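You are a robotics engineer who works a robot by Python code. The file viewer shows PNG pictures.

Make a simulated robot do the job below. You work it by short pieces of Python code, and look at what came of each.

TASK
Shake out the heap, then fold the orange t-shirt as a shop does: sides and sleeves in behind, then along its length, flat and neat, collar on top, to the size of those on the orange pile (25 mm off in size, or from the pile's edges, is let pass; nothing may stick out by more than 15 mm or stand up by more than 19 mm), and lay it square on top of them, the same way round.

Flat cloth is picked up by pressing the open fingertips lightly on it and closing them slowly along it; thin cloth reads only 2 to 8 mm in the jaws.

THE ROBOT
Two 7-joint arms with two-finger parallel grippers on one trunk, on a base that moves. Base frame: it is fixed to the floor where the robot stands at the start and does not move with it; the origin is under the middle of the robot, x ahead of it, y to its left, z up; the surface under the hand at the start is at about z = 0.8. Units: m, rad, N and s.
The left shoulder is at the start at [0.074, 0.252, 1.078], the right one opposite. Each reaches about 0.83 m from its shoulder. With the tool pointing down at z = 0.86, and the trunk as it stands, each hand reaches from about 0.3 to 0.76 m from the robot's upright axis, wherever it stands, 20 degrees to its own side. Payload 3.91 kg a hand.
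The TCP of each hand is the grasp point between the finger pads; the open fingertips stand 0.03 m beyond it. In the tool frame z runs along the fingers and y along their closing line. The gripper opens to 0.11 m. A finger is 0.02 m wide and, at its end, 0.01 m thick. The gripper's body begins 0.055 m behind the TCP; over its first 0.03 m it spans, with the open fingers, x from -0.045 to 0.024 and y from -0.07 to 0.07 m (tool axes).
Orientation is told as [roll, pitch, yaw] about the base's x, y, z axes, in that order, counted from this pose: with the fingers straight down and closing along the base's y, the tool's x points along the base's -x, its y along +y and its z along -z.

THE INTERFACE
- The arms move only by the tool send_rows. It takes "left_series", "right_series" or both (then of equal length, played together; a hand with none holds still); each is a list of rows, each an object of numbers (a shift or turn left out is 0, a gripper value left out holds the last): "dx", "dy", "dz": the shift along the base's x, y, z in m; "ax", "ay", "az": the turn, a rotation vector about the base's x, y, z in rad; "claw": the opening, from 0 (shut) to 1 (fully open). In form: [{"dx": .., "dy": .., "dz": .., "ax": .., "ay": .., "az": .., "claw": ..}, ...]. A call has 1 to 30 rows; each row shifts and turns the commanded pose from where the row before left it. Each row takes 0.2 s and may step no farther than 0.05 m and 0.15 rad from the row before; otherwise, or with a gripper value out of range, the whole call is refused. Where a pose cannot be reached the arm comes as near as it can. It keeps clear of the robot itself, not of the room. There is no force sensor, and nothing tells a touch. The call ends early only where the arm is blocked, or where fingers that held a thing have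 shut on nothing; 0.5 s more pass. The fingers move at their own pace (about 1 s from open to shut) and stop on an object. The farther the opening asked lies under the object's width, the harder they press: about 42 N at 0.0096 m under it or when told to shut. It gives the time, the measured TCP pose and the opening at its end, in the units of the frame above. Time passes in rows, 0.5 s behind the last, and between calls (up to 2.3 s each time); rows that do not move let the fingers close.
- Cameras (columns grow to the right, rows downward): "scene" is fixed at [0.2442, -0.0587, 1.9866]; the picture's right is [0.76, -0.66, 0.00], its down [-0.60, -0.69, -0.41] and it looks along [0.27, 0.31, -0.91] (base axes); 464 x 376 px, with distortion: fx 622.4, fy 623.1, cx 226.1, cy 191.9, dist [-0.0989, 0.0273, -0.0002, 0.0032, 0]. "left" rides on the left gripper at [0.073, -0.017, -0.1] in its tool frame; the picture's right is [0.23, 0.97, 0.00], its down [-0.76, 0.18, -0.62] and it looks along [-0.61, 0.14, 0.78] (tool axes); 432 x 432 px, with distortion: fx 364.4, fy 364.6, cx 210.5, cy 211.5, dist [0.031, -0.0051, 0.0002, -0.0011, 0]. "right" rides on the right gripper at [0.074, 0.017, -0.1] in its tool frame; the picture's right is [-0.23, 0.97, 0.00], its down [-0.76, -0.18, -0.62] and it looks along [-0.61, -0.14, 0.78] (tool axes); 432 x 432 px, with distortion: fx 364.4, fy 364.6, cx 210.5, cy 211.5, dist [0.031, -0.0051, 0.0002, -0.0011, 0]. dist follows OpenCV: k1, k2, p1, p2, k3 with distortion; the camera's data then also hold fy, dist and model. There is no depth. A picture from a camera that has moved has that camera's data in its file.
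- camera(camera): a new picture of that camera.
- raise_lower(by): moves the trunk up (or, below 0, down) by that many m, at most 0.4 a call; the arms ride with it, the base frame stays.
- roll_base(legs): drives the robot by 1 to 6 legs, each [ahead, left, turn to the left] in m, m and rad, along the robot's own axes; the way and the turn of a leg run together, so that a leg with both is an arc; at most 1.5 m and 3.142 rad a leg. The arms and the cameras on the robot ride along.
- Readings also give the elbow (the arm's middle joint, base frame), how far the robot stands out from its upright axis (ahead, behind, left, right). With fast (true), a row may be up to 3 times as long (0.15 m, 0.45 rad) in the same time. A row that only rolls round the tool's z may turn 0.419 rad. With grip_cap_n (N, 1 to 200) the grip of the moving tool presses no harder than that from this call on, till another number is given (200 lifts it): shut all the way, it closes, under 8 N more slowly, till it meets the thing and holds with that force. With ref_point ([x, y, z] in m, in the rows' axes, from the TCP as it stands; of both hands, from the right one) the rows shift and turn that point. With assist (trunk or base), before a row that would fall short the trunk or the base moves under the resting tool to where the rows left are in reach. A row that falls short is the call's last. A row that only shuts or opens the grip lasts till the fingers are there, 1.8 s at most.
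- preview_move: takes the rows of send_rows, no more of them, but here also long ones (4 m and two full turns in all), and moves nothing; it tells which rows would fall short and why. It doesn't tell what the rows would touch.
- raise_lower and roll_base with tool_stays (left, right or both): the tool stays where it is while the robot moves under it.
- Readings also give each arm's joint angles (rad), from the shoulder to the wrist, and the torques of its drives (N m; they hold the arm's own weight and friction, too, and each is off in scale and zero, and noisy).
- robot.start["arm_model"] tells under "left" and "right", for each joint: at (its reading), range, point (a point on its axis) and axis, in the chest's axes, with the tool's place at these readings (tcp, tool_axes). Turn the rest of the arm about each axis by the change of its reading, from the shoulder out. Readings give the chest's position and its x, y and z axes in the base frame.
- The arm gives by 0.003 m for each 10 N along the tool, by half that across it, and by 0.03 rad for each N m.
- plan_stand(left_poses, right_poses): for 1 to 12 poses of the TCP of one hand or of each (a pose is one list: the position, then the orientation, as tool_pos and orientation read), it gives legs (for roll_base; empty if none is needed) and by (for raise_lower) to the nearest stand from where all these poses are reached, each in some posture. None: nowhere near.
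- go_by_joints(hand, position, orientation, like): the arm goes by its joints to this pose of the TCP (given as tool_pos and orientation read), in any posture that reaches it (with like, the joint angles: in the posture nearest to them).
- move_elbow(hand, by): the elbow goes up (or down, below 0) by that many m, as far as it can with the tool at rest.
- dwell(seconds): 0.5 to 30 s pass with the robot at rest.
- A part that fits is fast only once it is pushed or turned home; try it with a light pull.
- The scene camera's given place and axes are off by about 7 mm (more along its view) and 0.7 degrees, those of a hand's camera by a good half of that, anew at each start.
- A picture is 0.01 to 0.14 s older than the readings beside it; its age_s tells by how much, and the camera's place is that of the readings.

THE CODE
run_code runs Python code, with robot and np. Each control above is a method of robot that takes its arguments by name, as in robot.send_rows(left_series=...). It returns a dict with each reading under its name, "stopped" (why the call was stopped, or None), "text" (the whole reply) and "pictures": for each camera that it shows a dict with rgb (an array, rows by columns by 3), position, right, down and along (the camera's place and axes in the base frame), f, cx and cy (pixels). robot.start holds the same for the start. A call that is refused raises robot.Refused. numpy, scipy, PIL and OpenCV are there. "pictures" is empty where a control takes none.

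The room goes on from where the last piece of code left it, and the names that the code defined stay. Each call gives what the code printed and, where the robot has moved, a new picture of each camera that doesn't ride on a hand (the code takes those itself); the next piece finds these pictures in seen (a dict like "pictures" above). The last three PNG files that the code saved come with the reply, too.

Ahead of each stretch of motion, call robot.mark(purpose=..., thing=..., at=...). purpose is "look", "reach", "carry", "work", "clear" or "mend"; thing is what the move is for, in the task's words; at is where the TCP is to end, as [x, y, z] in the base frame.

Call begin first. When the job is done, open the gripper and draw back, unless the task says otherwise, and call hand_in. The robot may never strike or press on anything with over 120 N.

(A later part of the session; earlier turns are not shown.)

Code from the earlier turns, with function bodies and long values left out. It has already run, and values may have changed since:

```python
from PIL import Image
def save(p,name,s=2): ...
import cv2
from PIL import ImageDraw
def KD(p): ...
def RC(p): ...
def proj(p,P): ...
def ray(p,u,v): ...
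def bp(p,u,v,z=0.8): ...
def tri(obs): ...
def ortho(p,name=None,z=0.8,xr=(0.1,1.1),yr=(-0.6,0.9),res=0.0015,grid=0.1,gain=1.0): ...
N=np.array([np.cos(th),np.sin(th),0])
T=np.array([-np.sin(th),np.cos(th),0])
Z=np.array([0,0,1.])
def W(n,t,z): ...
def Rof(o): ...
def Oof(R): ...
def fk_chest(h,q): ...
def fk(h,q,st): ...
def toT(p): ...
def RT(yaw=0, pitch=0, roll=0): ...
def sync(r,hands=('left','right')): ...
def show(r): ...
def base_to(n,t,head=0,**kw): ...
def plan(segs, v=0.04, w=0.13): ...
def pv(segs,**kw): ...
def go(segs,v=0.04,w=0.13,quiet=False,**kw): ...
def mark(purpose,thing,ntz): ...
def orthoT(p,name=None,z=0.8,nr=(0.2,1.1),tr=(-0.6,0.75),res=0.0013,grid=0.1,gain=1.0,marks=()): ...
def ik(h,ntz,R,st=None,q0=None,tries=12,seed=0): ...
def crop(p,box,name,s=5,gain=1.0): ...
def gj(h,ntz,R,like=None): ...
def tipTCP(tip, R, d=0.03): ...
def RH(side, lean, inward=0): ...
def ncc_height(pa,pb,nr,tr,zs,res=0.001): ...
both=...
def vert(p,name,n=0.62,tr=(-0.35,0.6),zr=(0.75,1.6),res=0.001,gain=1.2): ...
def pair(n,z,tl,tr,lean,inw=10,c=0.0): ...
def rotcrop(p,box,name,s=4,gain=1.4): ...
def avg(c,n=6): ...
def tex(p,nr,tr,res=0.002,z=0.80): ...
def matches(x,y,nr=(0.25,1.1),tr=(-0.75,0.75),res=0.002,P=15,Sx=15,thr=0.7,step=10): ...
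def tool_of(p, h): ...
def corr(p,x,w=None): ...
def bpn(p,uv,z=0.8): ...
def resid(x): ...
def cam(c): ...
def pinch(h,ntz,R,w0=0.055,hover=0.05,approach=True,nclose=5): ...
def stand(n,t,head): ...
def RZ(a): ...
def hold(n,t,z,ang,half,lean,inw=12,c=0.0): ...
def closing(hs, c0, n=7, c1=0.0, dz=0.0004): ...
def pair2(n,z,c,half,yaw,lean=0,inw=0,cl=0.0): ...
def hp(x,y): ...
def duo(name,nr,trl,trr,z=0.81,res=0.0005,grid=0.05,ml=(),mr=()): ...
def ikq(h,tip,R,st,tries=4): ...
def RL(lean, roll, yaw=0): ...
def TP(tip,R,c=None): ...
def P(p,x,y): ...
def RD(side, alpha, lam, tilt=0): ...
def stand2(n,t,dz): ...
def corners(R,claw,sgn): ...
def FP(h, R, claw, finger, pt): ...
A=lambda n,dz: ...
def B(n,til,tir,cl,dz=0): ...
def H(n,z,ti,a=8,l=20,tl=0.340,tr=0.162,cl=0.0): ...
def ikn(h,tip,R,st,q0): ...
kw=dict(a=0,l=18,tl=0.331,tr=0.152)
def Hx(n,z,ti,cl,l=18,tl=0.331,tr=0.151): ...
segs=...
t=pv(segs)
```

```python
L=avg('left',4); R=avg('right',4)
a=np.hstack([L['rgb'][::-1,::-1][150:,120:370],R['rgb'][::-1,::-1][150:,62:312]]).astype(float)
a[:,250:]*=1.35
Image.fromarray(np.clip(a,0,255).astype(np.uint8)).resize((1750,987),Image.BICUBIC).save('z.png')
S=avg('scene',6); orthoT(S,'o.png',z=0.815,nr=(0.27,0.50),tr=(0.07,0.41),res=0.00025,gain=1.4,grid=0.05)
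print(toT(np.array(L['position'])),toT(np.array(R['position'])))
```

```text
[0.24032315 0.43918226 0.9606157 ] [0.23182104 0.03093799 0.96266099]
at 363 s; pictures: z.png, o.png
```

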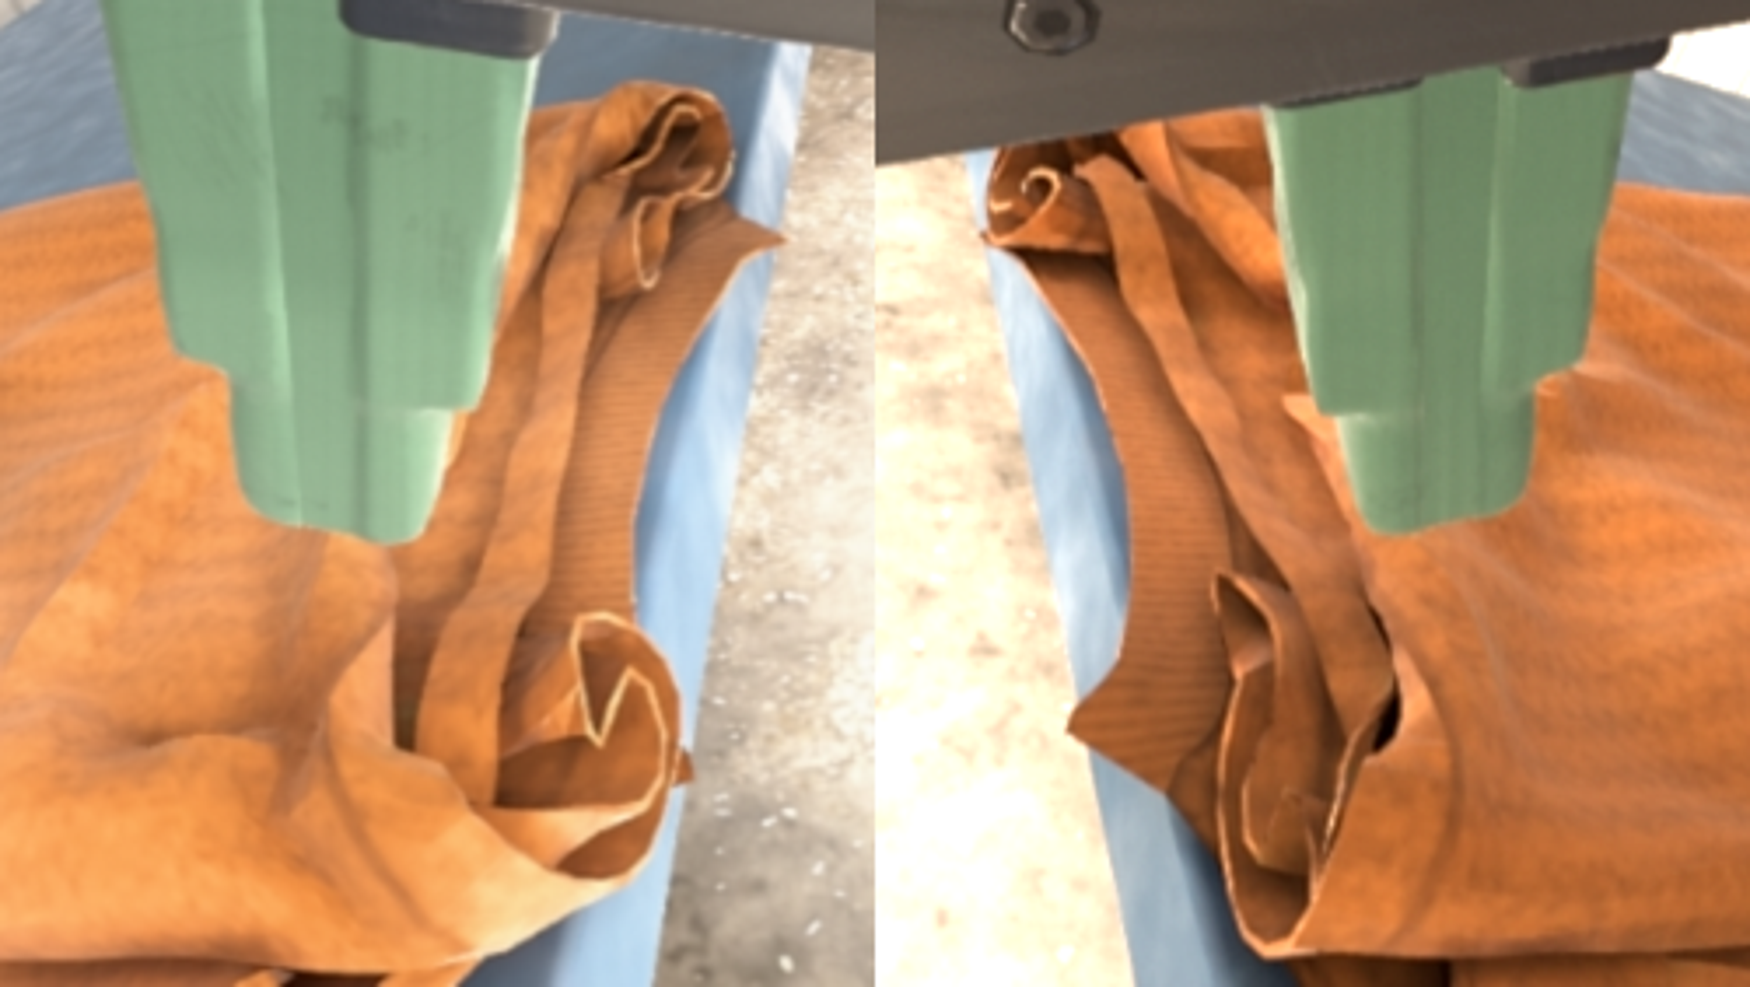

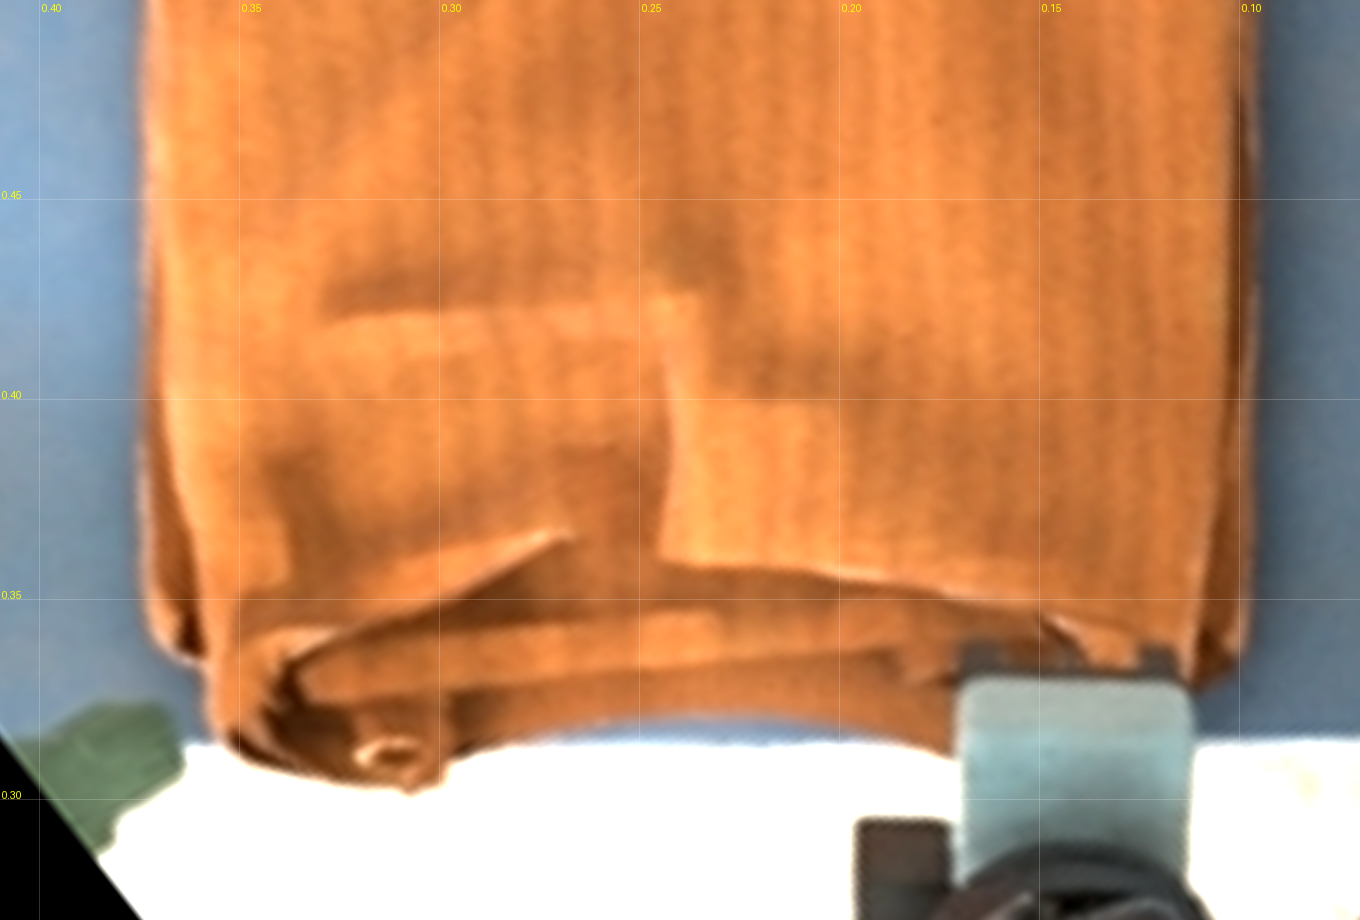

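```python
Rl=RD('left',0,15,25); Rr=RD('right',0,15,25)
def D(n,dz): return dict(left=FP('left',Rl,0.0,'near',(n,0.343,0.8105+dz)),right=FP('right',Rr,0.0,'near',(n,0.132,0.8042+dz)))
segs=[dict(**D(0.388,0.045),n=2),dict(**D(0.390,0.012),n=1),dict(**D(0.390,0),n=2),dict(**D(0.338,0),n=5)]
t=pv(segs)
if 'short' not in t:
    mark('work','folded t-shirt: slide its collar end over the edge',segs[-1]['left'][0])
    r=go(segs); both('h.png')
    S=avg('scene',3); orthoT(S,'o.png',z=0.815,nr=(0.2,0.72),tr=(-0.02,0.5),res=0.0006,gain=1.3,grid=0.05)
```

```text
10 rows: every row is in reach
left ntz [0.325 0.35  0.845] err [-0.3  0.   1.6] rpy [ 25.2 -15.  -89.9] w 0.0 q [ 1.46  0.68 -1.87  2.05  0.55 -1.03  0.2 ] elb [0.2  0.68 1.12]
right ntz [0.3258 0.1242 0.8382] err [ 0.5 -0.7  1.1] rpy [-25.3 -15.1  90.2] w 0.0 q [ 1.56  0.66 -2.01  2.04  0.53 -0.95  0.3 ] elb [ 0.21 -0.19  1.14]
t 365.5 base [-0.089  0.241] 0.1 chest [-0.076  0.241  1.233] stopped None
at 366 s; pictures: scene, h.png, o.png
```

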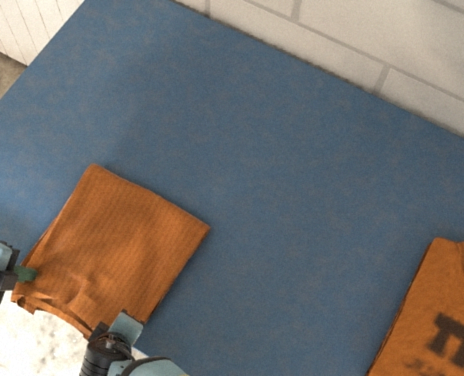

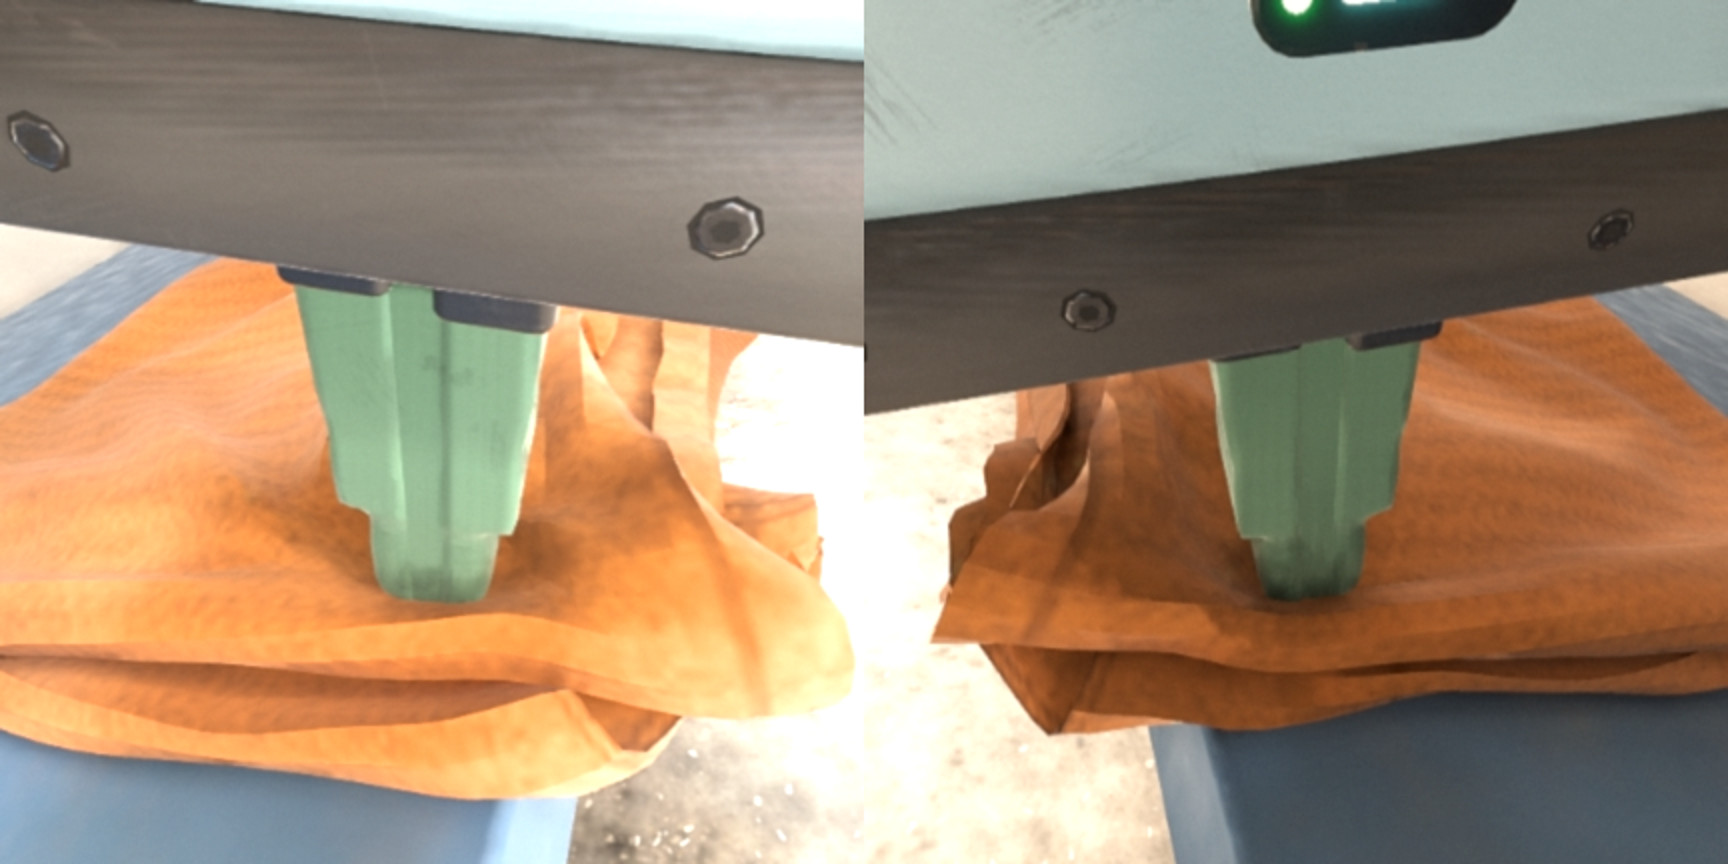

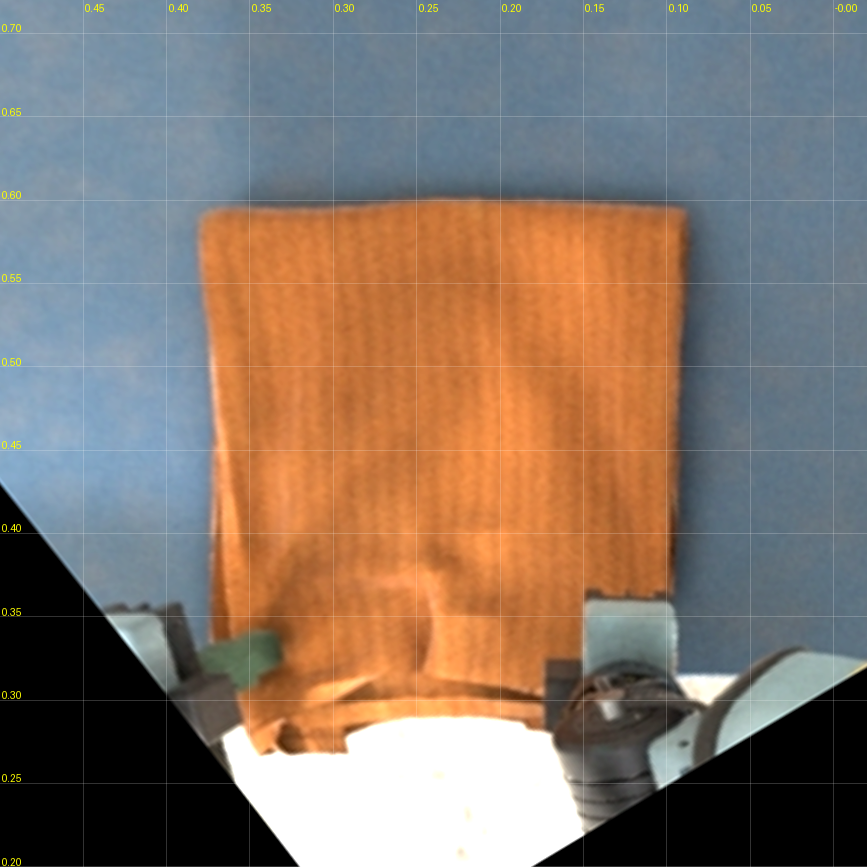

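```python
duo('d.png',(0.22,0.42),(0.28,0.44),(0.04,0.20),z=0.800,res=0.00025,grid=0.02)
print(toT(np.array(L['position'])),toT(np.array(R['position'])))
```

```text
[0.27090155 0.4336658  0.90031359] [0.26476499 0.02797747 0.90233394]
at 366 s; pictures: d.png
```

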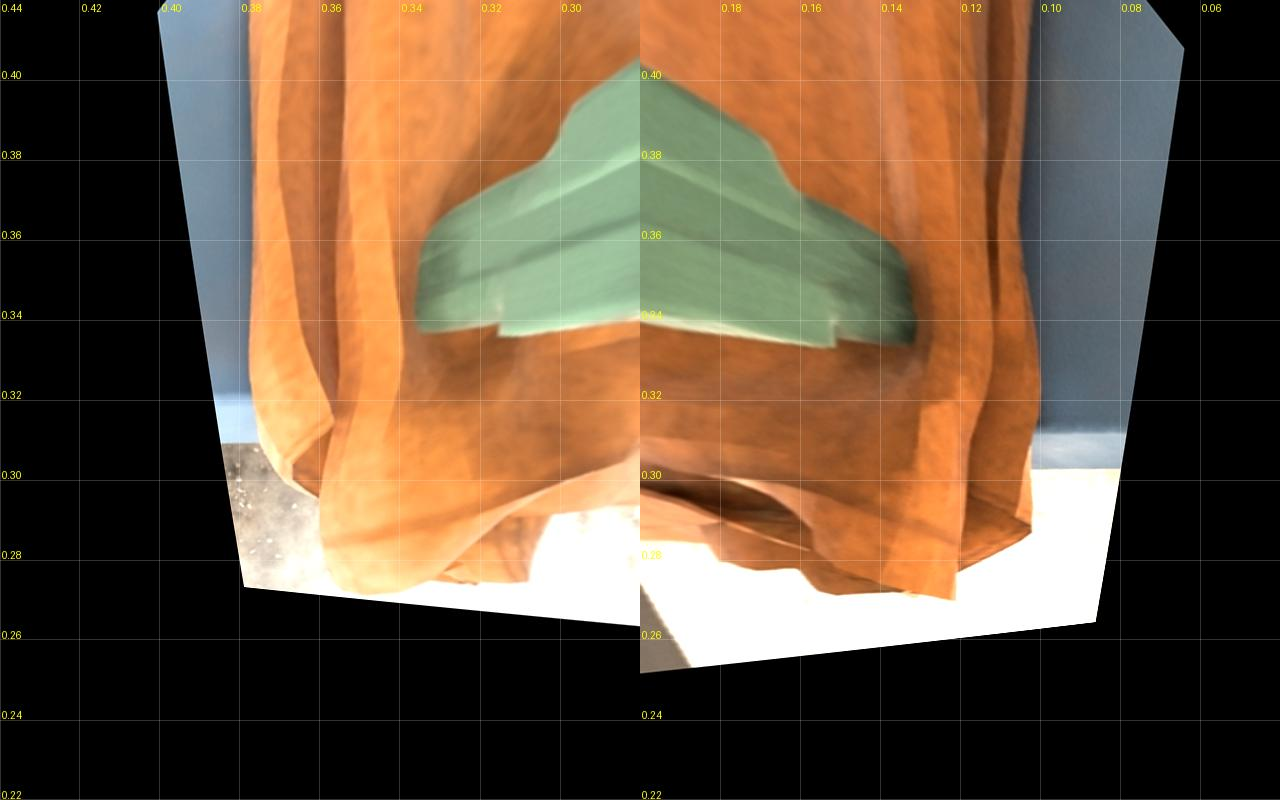

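```python
def G(nl,nr,z,ti,cl,l=15,tl=0.343,tr=0.130):
    return dict(left=TP((nl,tl,z+0.003),RD('left',0,l,ti),cl),right=TP((nr,tr,z-0.002),RD('right',0,l,ti),cl))
s1=[dict(left=FP('left',Rl,0.0,'near',(0.330,0.343,0.8108)),right=FP('right',Rr,0.0,'near',(0.331,0.132,0.8045)),n=1)]
s2=[dict(**G(0.315,0.313,0.865,32,0.0),n=2),dict(**G(0.255,0.250,0.862,52,0.5),n=3),dict(**G(0.236,0.230,0.825,70,0.8),n=3),dict(**G(0.248,0.242,0.803,78,0.8),n=2)]
t=pv(s1+s2+[dict(**G(0.313,0.305,0.804,78,0.8))])
if 'short' not in t:
    mark('reach','collar end of the folded t-shirt',s2[-1]['left'][0])
    r=go(s1+s2); both('h.png')
    duo('d.png',(0.22,0.42),(0.28,0.44),(0.04,0.20),z=0.800,res=0.00025,grid=0.02)
    print(toT(np.array(L['position'])),toT(np.array(R['position'])))
```

```text
13 rows: every row is in reach
left ntz [0.2189 0.3443 0.8138] err [ 0.2 -0.3  1.8] rpy [ 77.8 -15.1 -90. ] w 0.088 q [ 0.86  0.51 -2.01  1.95 -0.94 -1.73  0.61] elb [0.1  0.63 0.97]
right ntz [0.2129 0.1279 0.8076] err [ 0.2 -0.5  0.6] rpy [-78.  -15.1  90.1] w 0.0878 q [ 0.84  0.53 -2.02  1.94 -0.96 -1.73  0.64] elb [ 0.1  -0.16  0.97]
t 369.5 base [-0.089  0.241] 0.1 chest [-0.075  0.241  1.233] stopped None
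[0.12624359 0.40962098 0.79996994] [0.10604377 0.0529826  0.79157363]
at 369 s; pictures: scene, h.png, d.png
```

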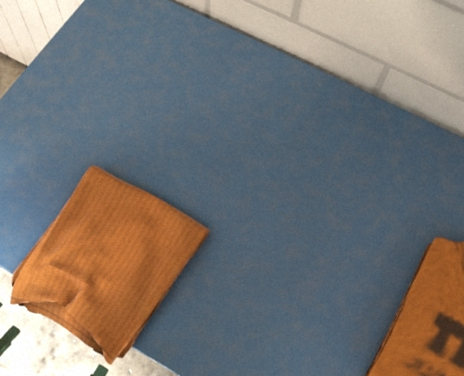

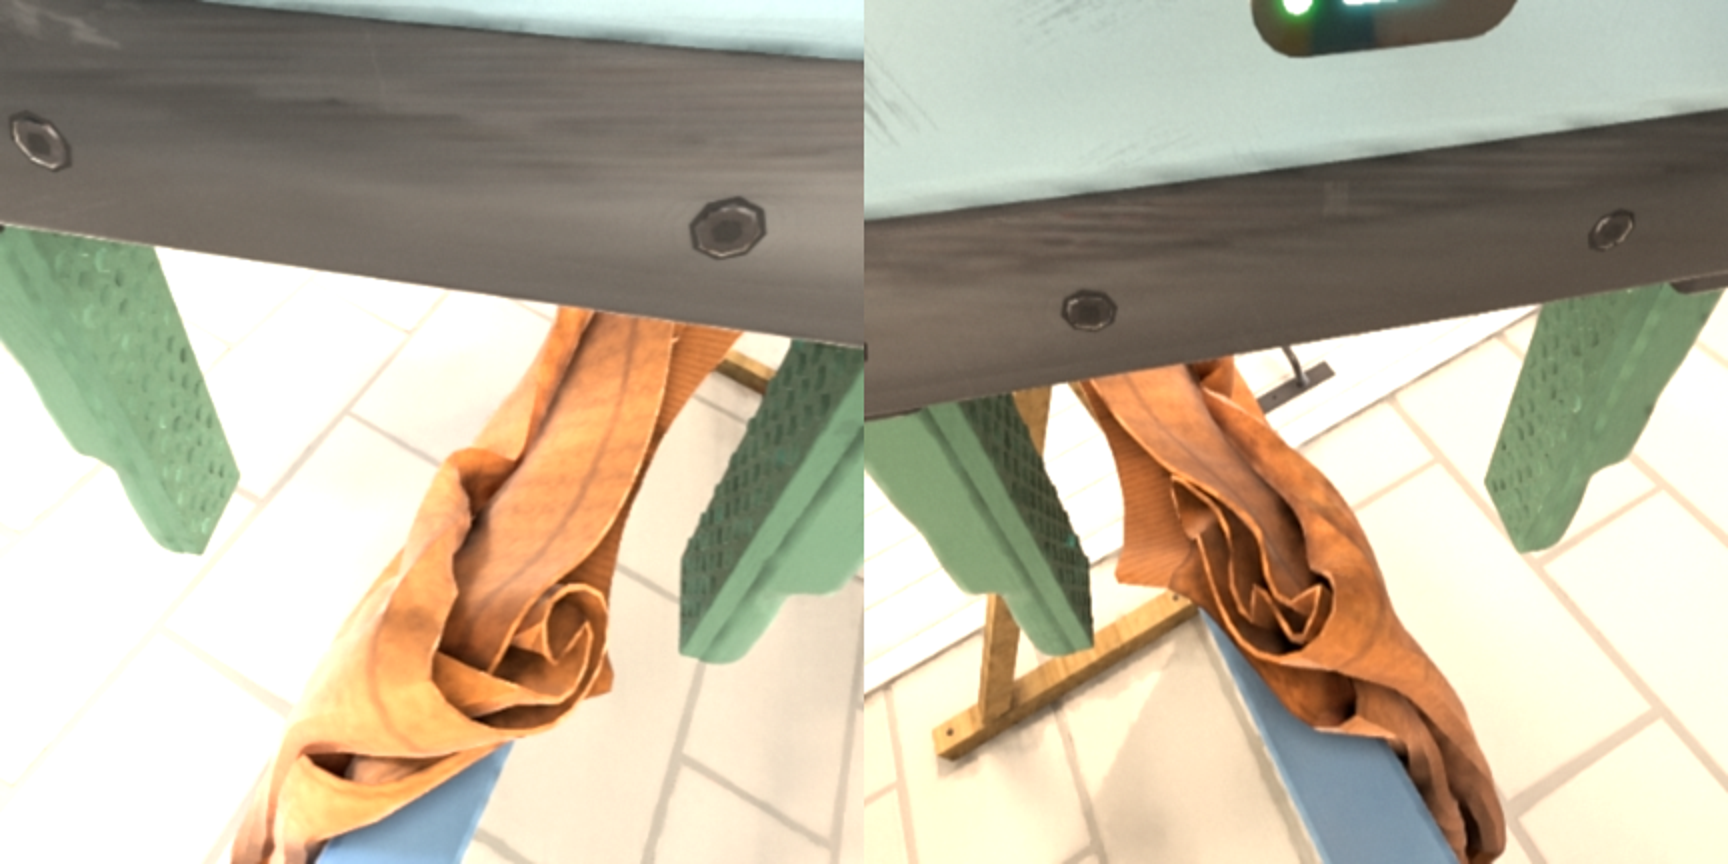

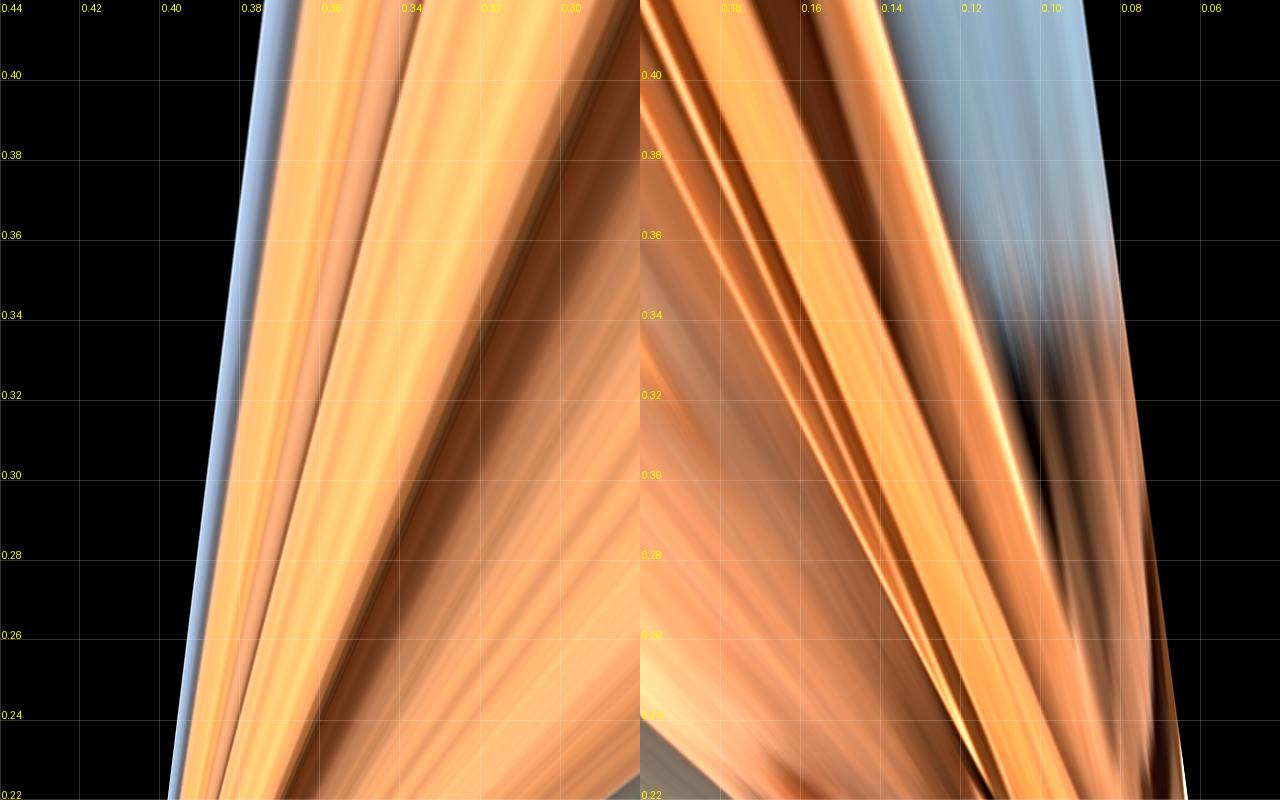

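```python
def front(p,n,tr,zr,res=0.00025,gain=1.0,grid=0.02):
    zs=np.arange(zr[1],zr[0],-res); ts=np.arange(tr[1],tr[0],-res); A,B_=np.meshgrid(zs,ts,indexing='ij')
    uv=proj(p,n*N+B_[...,None]*T+A[...,None]*Z).astype(np.float32)
    im=np.clip(cv2.remap(p['rgb'],uv[...,0],uv[...,1],cv2.INTER_CUBIC)*float(gain),0,255).astype(np.uint8)
    I=Image.fromarray(im); d=ImageDraw.Draw(I,'RGBA')
    for x in np.arange(np.ceil(zr[0]/grid)*grid,zr[1],grid):
        r_=(zr[1]-x)/res; d.line([(0,r_),(I.width,r_)],fill=(0,0,255,60)); d.text((2,r_-11),'%.2f'%x,fill=(0,0,255,255))
    for y in np.arange(np.ceil(tr[0]/grid)*grid,tr[1],grid):
        c_=(tr[1]-y)/res; d.line([(c_,0),(c_,I.height)],fill=(0,0,255,60)); d.text((c_+2,2),'%.2f'%y,fill=(0,0,255,255))
    return np.array(I)
Image.fromarray(np.hstack([front(L,0.285,(0.22,0.40),(0.73,0.87)),front(R,0.28,(0.07,0.25),(0.73,0.87))])).save('z.png')
S=avg('scene',3); orthoT(S,'o.png',z=0.81,nr=(0.2,0.66),tr=(0.02,0.46),res=0.0005,gain=1.3,grid=0.05)
```

```text
at 369 s; pictures: z.png, o.png
```

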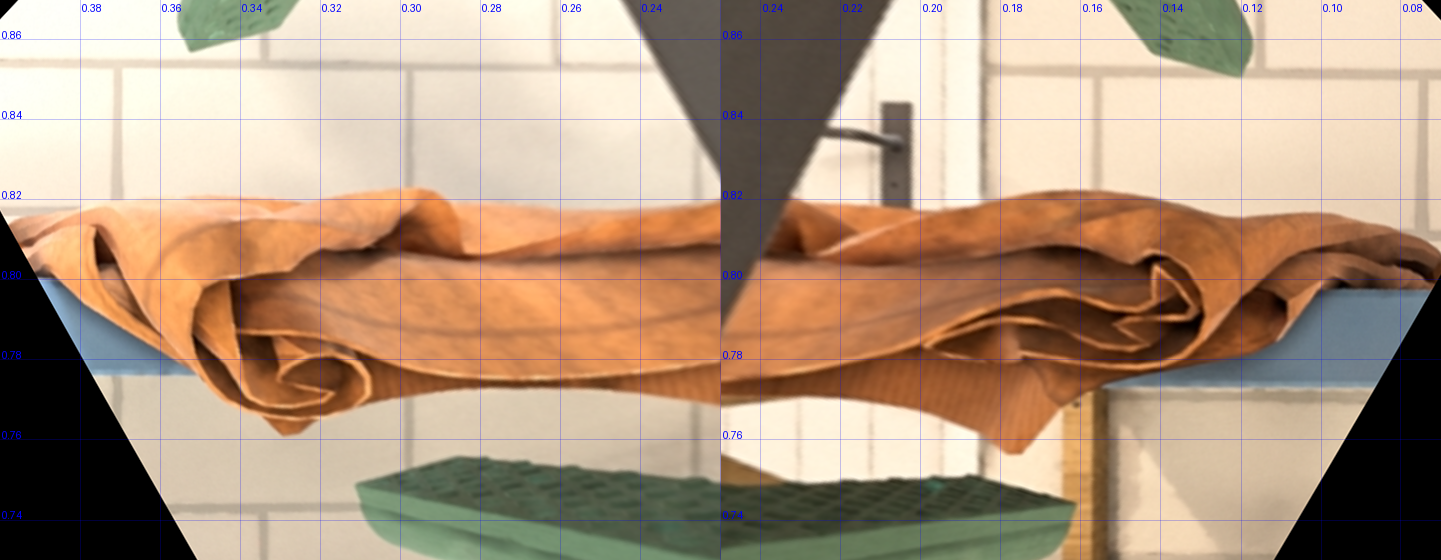

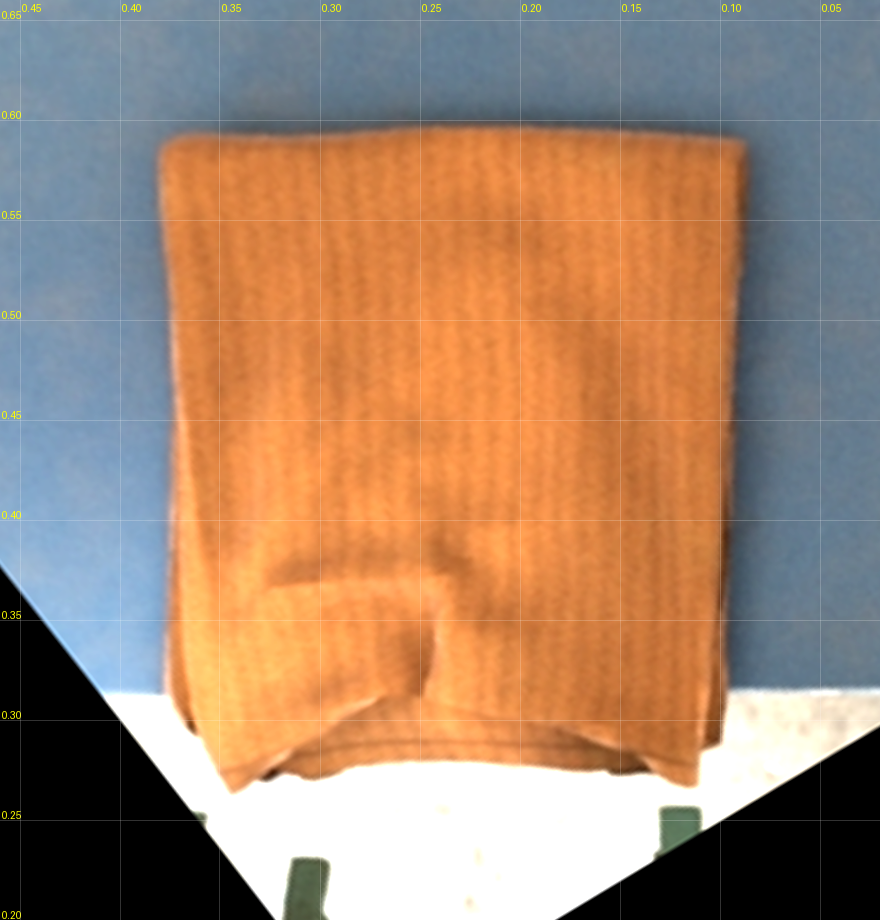

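```python
def K(nl,nr,z,lean,cl,tl=0.343,tr=0.137,inw=14):
    return dict(left=TP((nl,tl,z+0.003),RH('left',lean,inw),cl),right=TP((nr,tr,z-0.002),RH('right',lean,inw),cl))
segs=[dict(**K(0.262,0.256,0.793,80,0.85),n=2),dict(**K(0.311,0.303,0.793,80,0.85),n=3)]
t=pv(segs)
if 'short' not in t:
    mark('reach','collar end of the folded t-shirt',segs[-1]['left'][0])
    r=go(segs); both('h.png')
    S=avg('scene',3); orthoT(S,'o.png',z=0.81,nr=(0.2,0.66),tr=(0.02,0.46),res=0.0005,gain=1.3,grid=0.05)
```

```text
6 rows: every row is in reach
left ntz [0.2825 0.3502 0.8022] err [ 0.2 -0.1  1.1] rpy [  80.3   -2.5 -103.7] w 0.0939 q [ 1.04  0.56 -2.09  1.84 -0.93 -1.46  0.55] elb [0.14 0.65 1.01]
right ntz [0.2743 0.1297 0.796 ] err [-0.  -0.  -0.1] rpy [-80.2  -2.2 103.9] w 0.0937 q [ 1.02  0.56 -2.09  1.83 -0.95 -1.47  0.55] elb [ 0.14 -0.17  1.  ]
t 371.2 base [-0.089  0.241] 0.1 chest [-0.076  0.241  1.233] stopped None
at 371 s; pictures: scene, h.png, o.png
```

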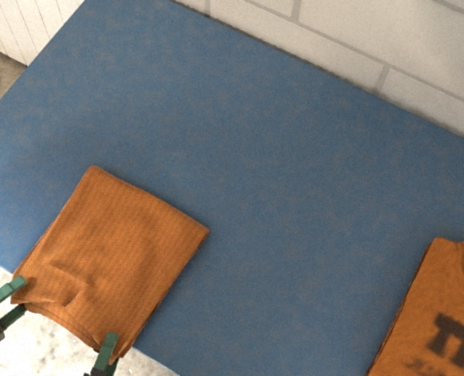

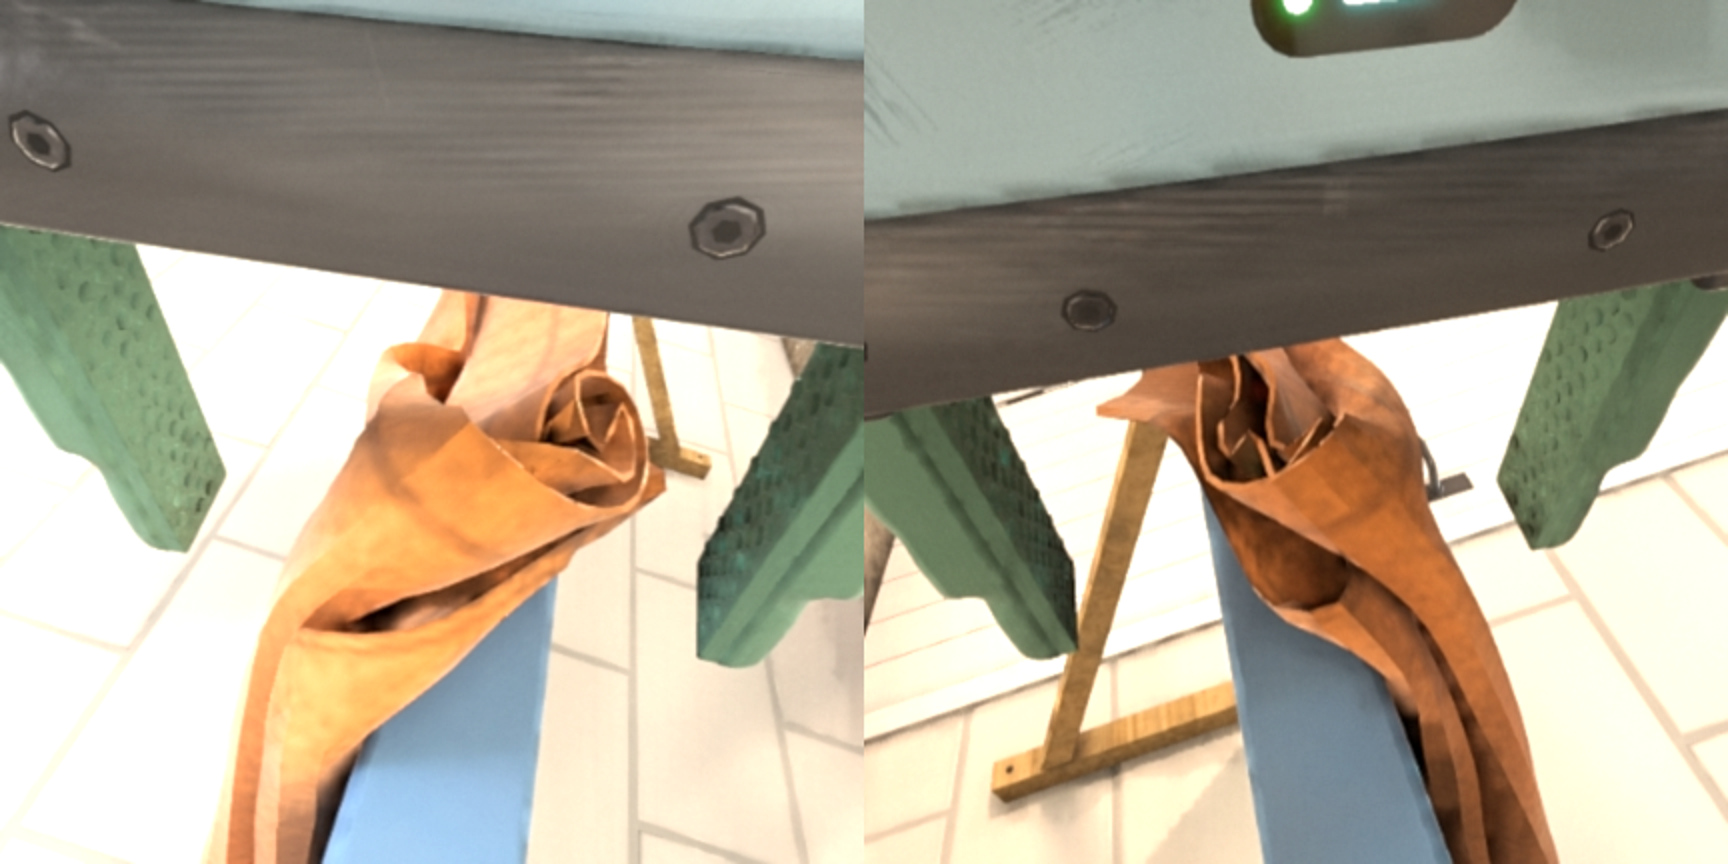

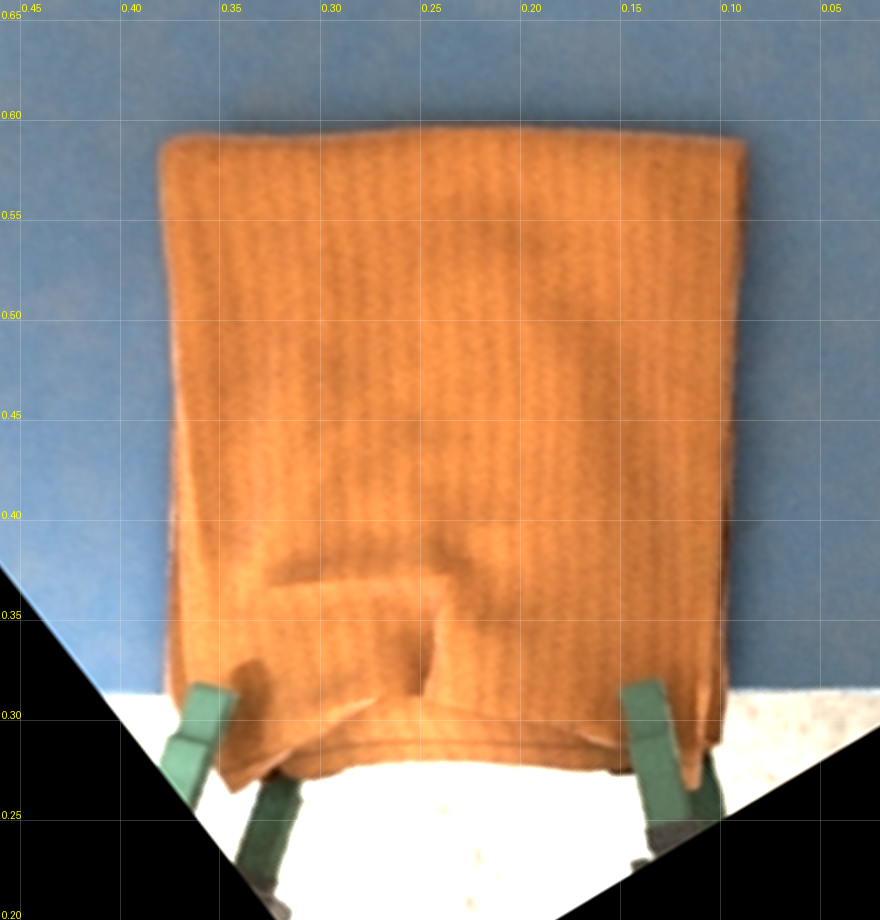

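```python
segs=[dict(**K(0.313,0.305,0.806,80,(0.85,0.3)),n=4),dict(**K(0.313,0.305,0.808,80,(0.3,0.0)),n=3),dict(left=(None,None,0.0),right=(None,None,0.0),n=2)]
t=pv(segs)
if 'short' not in t:
    r=go(segs); both('h.png')
    S=avg('scene',3); orthoT(S,'o.png',z=0.81,nr=(0.2,0.66),tr=(0.02,0.46),res=0.0005,gain=1.3,grid=0.05)
```

```text
9 rows: every row is in reach
left ntz [0.2852 0.3507 0.8175] err [0.8 0.5 1.4] rpy [  80.3   -2.5 -103.6] w 0.0081 q [ 1.06  0.58 -2.08  1.9  -0.92 -1.46  0.51] elb [0.14 0.65 1.01]
right ntz [0.2772 0.129  0.8116] err [ 0.9 -0.8  0.5] rpy [-80.1  -2.2 103.8] w 0.0068 q [ 1.04  0.59 -2.08  1.89 -0.94 -1.47  0.51] elb [ 0.14 -0.17  1.01]
t 373.9 base [-0.089  0.241] 0.1 chest [-0.076  0.241  1.233] stopped None
at 375 s; pictures: scene, h.png, o.png
```

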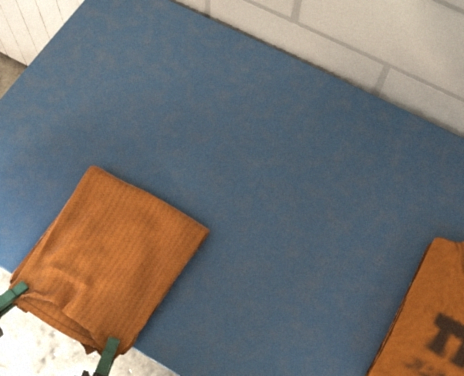

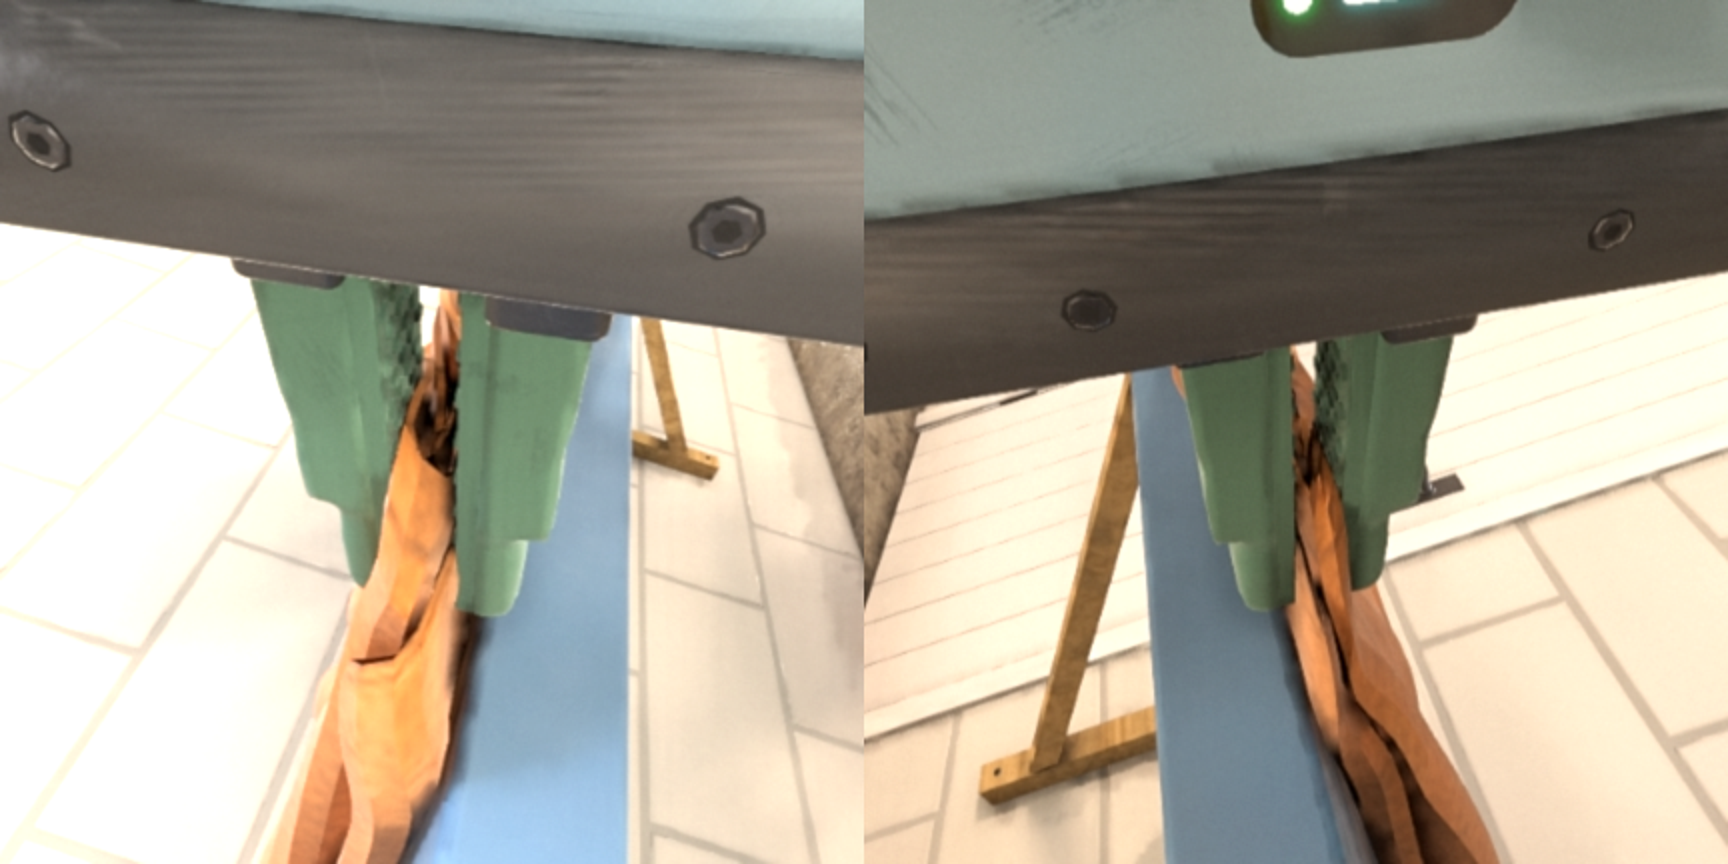

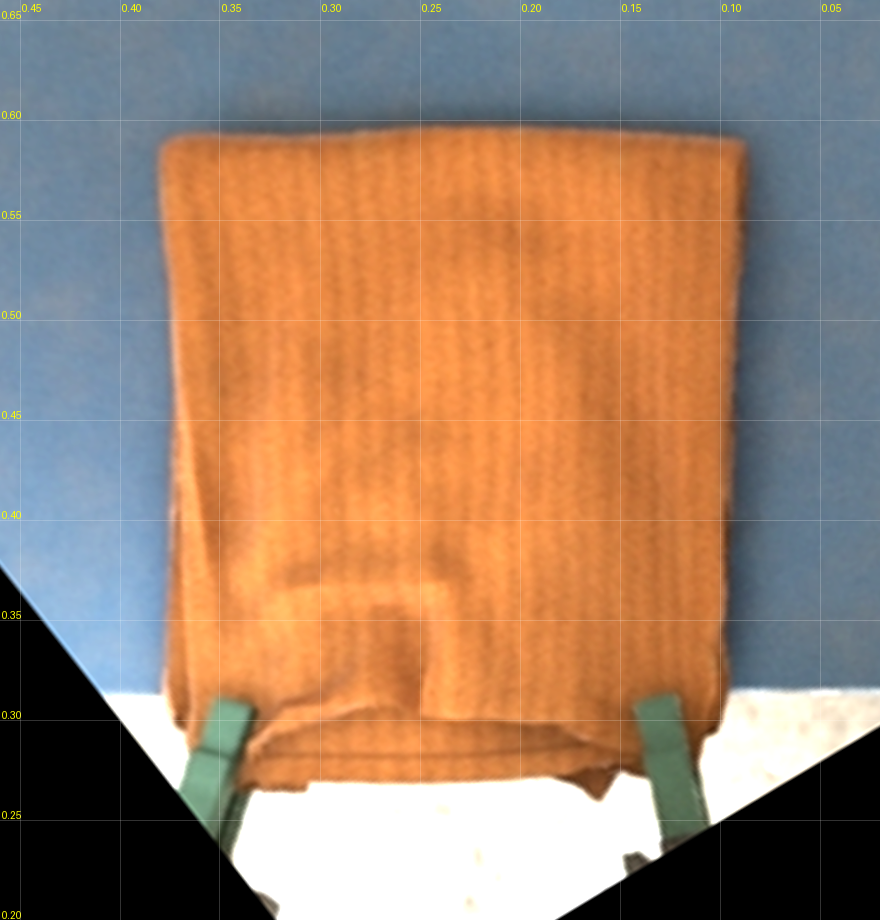

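```python
for nb in (0.20,0.24,0.27):
    st=stand(nb,-0.445,0); q=np.array([2.07,0.84,-1.56,2.3,1.5,-1.24,0.16]); print('nb',nb)
    for tip,le in (((0.45,1.19),-20),((0.45,1.19),-35),((0.50,1.10),-30),((0.62,1.0),-35),((0.746,0.868),-25),((0.746,0.868),-35),((0.79,0.87),-25),((0.82,0.90),-15)):
        o=ikn('left',(tip[0],-0.445+0.103,tip[1]),RH('left',le,14),st,q)
        print('  ',tip,le,None if o is None else (float(o[0]),o[1].tolist(),o[2].tolist()))
        if o is not None: q=o[1]
```

```text
nb 0.2
   (0.45, 1.19) -20 (0.32, [2.07, 0.72, -1.27, 2.19, 2.34, -1.57, 0.07], [0.49, 0.01, 1.3])
   (0.45, 1.19) -35 (0.37, [1.95, 0.69, -1.26, 2.07, 2.47, -1.64, 0.06], [0.5, -0.0, 1.27])
   (0.5, 1.1) -30 (0.46, [1.89, 0.71, -1.46, 2.03, 2.23, -1.54, -0.15], [0.51, 0.0, 1.25])
   (0.62, 1.0) -35 (0.37, [1.75, 0.5, -1.6, 1.44, 2.14, -1.64, -0.56], [0.54, -0.06, 1.2])
   (0.746, 0.868) -25 (0.36, [1.53, 0.11, -1.46, 0.54, 1.76, -1.65, -1.1], [0.55, -0.19, 1.13])
   (0.746, 0.868) -35 None
   (0.79, 0.87) -25 None
   (0.82, 0.9) -15 None
nb 0.24
   (0.45, 1.19) -20 (0.2, [2.05, 0.72, -1.18, 2.31, 2.37, -1.53, 0.2], [0.53, 0.01, 1.3])
   (0.45, 1.19) -35 (0.31, [1.9, 0.7, -1.17, 2.21, 2.48, -1.59, 0.18], [0.54, 0.0, 1.26])
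   (0.5, 1.1) -30 (0.34, [1.87, 0.74, -1.42, 2.17, 2.23, -1.5, -0.05], [0.54, 0.01, 1.24])
   (0.62, 1.0) -35 (0.43, [1.73, 0.58, -1.58, 1.63, 2.13, -1.58, -0.45], [0.57, -0.04, 1.2])
   (0.746, 0.868) -25 (0.46, [1.53, 0.3, -1.54, 0.96, 1.82, -1.55, -0.89], [0.59, -0.12, 1.13])
   (0.746, 0.868) -35 (0.26, [1.52, 0.12, -1.52, 0.58, 1.89, -1.74, -1.05], [0.59, -0.18, 1.13])
   (0.79, 0.87) -25 (0.35, [1.54, 0.08, -1.44, 0.48, 1.73, -1.66, -1.14], [0.59, -0.2, 1.13])
   (0.82, 0.9) -15 (0.47, [1.59, 0.18, -1.46, 0.7, 1.71, -1.54, -1.04], [0.6, -0.16, 1.15])
nb 0.27
   (0.45, 1.19) -20 (0.12, [2.03, 0.7, -1.11, 2.4, 2.39, -1.51, 0.31], [0.57, 0.0, 1.29])
   (0.45, 1.19) -35 (0.21, [1.87, 0.69, -1.1, 2.3, 2.49, -1.55, 0.28], [0.58, -0.0, 1.25])
   (0.5, 1.1) -30 (0.24, [1.85, 0.76, -1.39, 2.28, 2.23, -1.46, 0.04], [0.57, 0.01, 1.24])
   (0.62, 1.0) -35 (0.47, [1.71, 0.63, -1.57, 1.77, 2.11, -1.54, -0.38], [0.59, -0.02, 1.19])
   (0.746, 0.868) -25 (0.51, [1.52, 0.39, -1.55, 1.17, 1.82, -1.5, -0.78], [0.61, -0.09, 1.13])
   (0.746, 0.868) -35 (0.35, [1.51, 0.27, -1.57, 0.9, 1.94, -1.65, -0.89], [0.62, -0.13, 1.13])
   (0.79, 0.87) -25 (0.43, [1.53, 0.25, -1.52, 0.85, 1.82, -1.58, -0.95], [0.62, -0.14, 1.13])
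   (0.82, 0.9) -15 (0.52, [1.59, 0.31, -1.51, 0.98, 1.74, -1.49, -0.9], [0.62, -0.12, 1.15])
at 375 s; pictures: none, as the robot has not moved
```

```python
for nm,p,pts in (('right leg foot',L,[(712,462),(680,448),(640,442)]),('left leg foot',R,[(985,770),(1050,752),(1160,715)])):
    for x,y in pts:
        u,v=hp(x,y); print(nm,toT(bp(p,u,v,0.04)).round(3))
a=L['rgb'][::-1,::-1][140:300,280:432]
Image.fromarray(a).resize((912,960),Image.BICUBIC).save('z.png')
print(toT(np.array(L['position'])))
```

```text
right leg foot [ 1.559 -1.556  0.04 ]
right leg foot [ 1.772 -1.897  0.04 ]
right leg foot [ 2.167 -2.435  0.04 ]
left leg foot [1.463 0.954 0.04 ]
left leg foot [1.736 1.139 0.04 ]
left leg foot [2.623 1.77  0.04 ]
[0.21090453 0.43706214 0.81445865]
at 375 s; pictures: z.png
```

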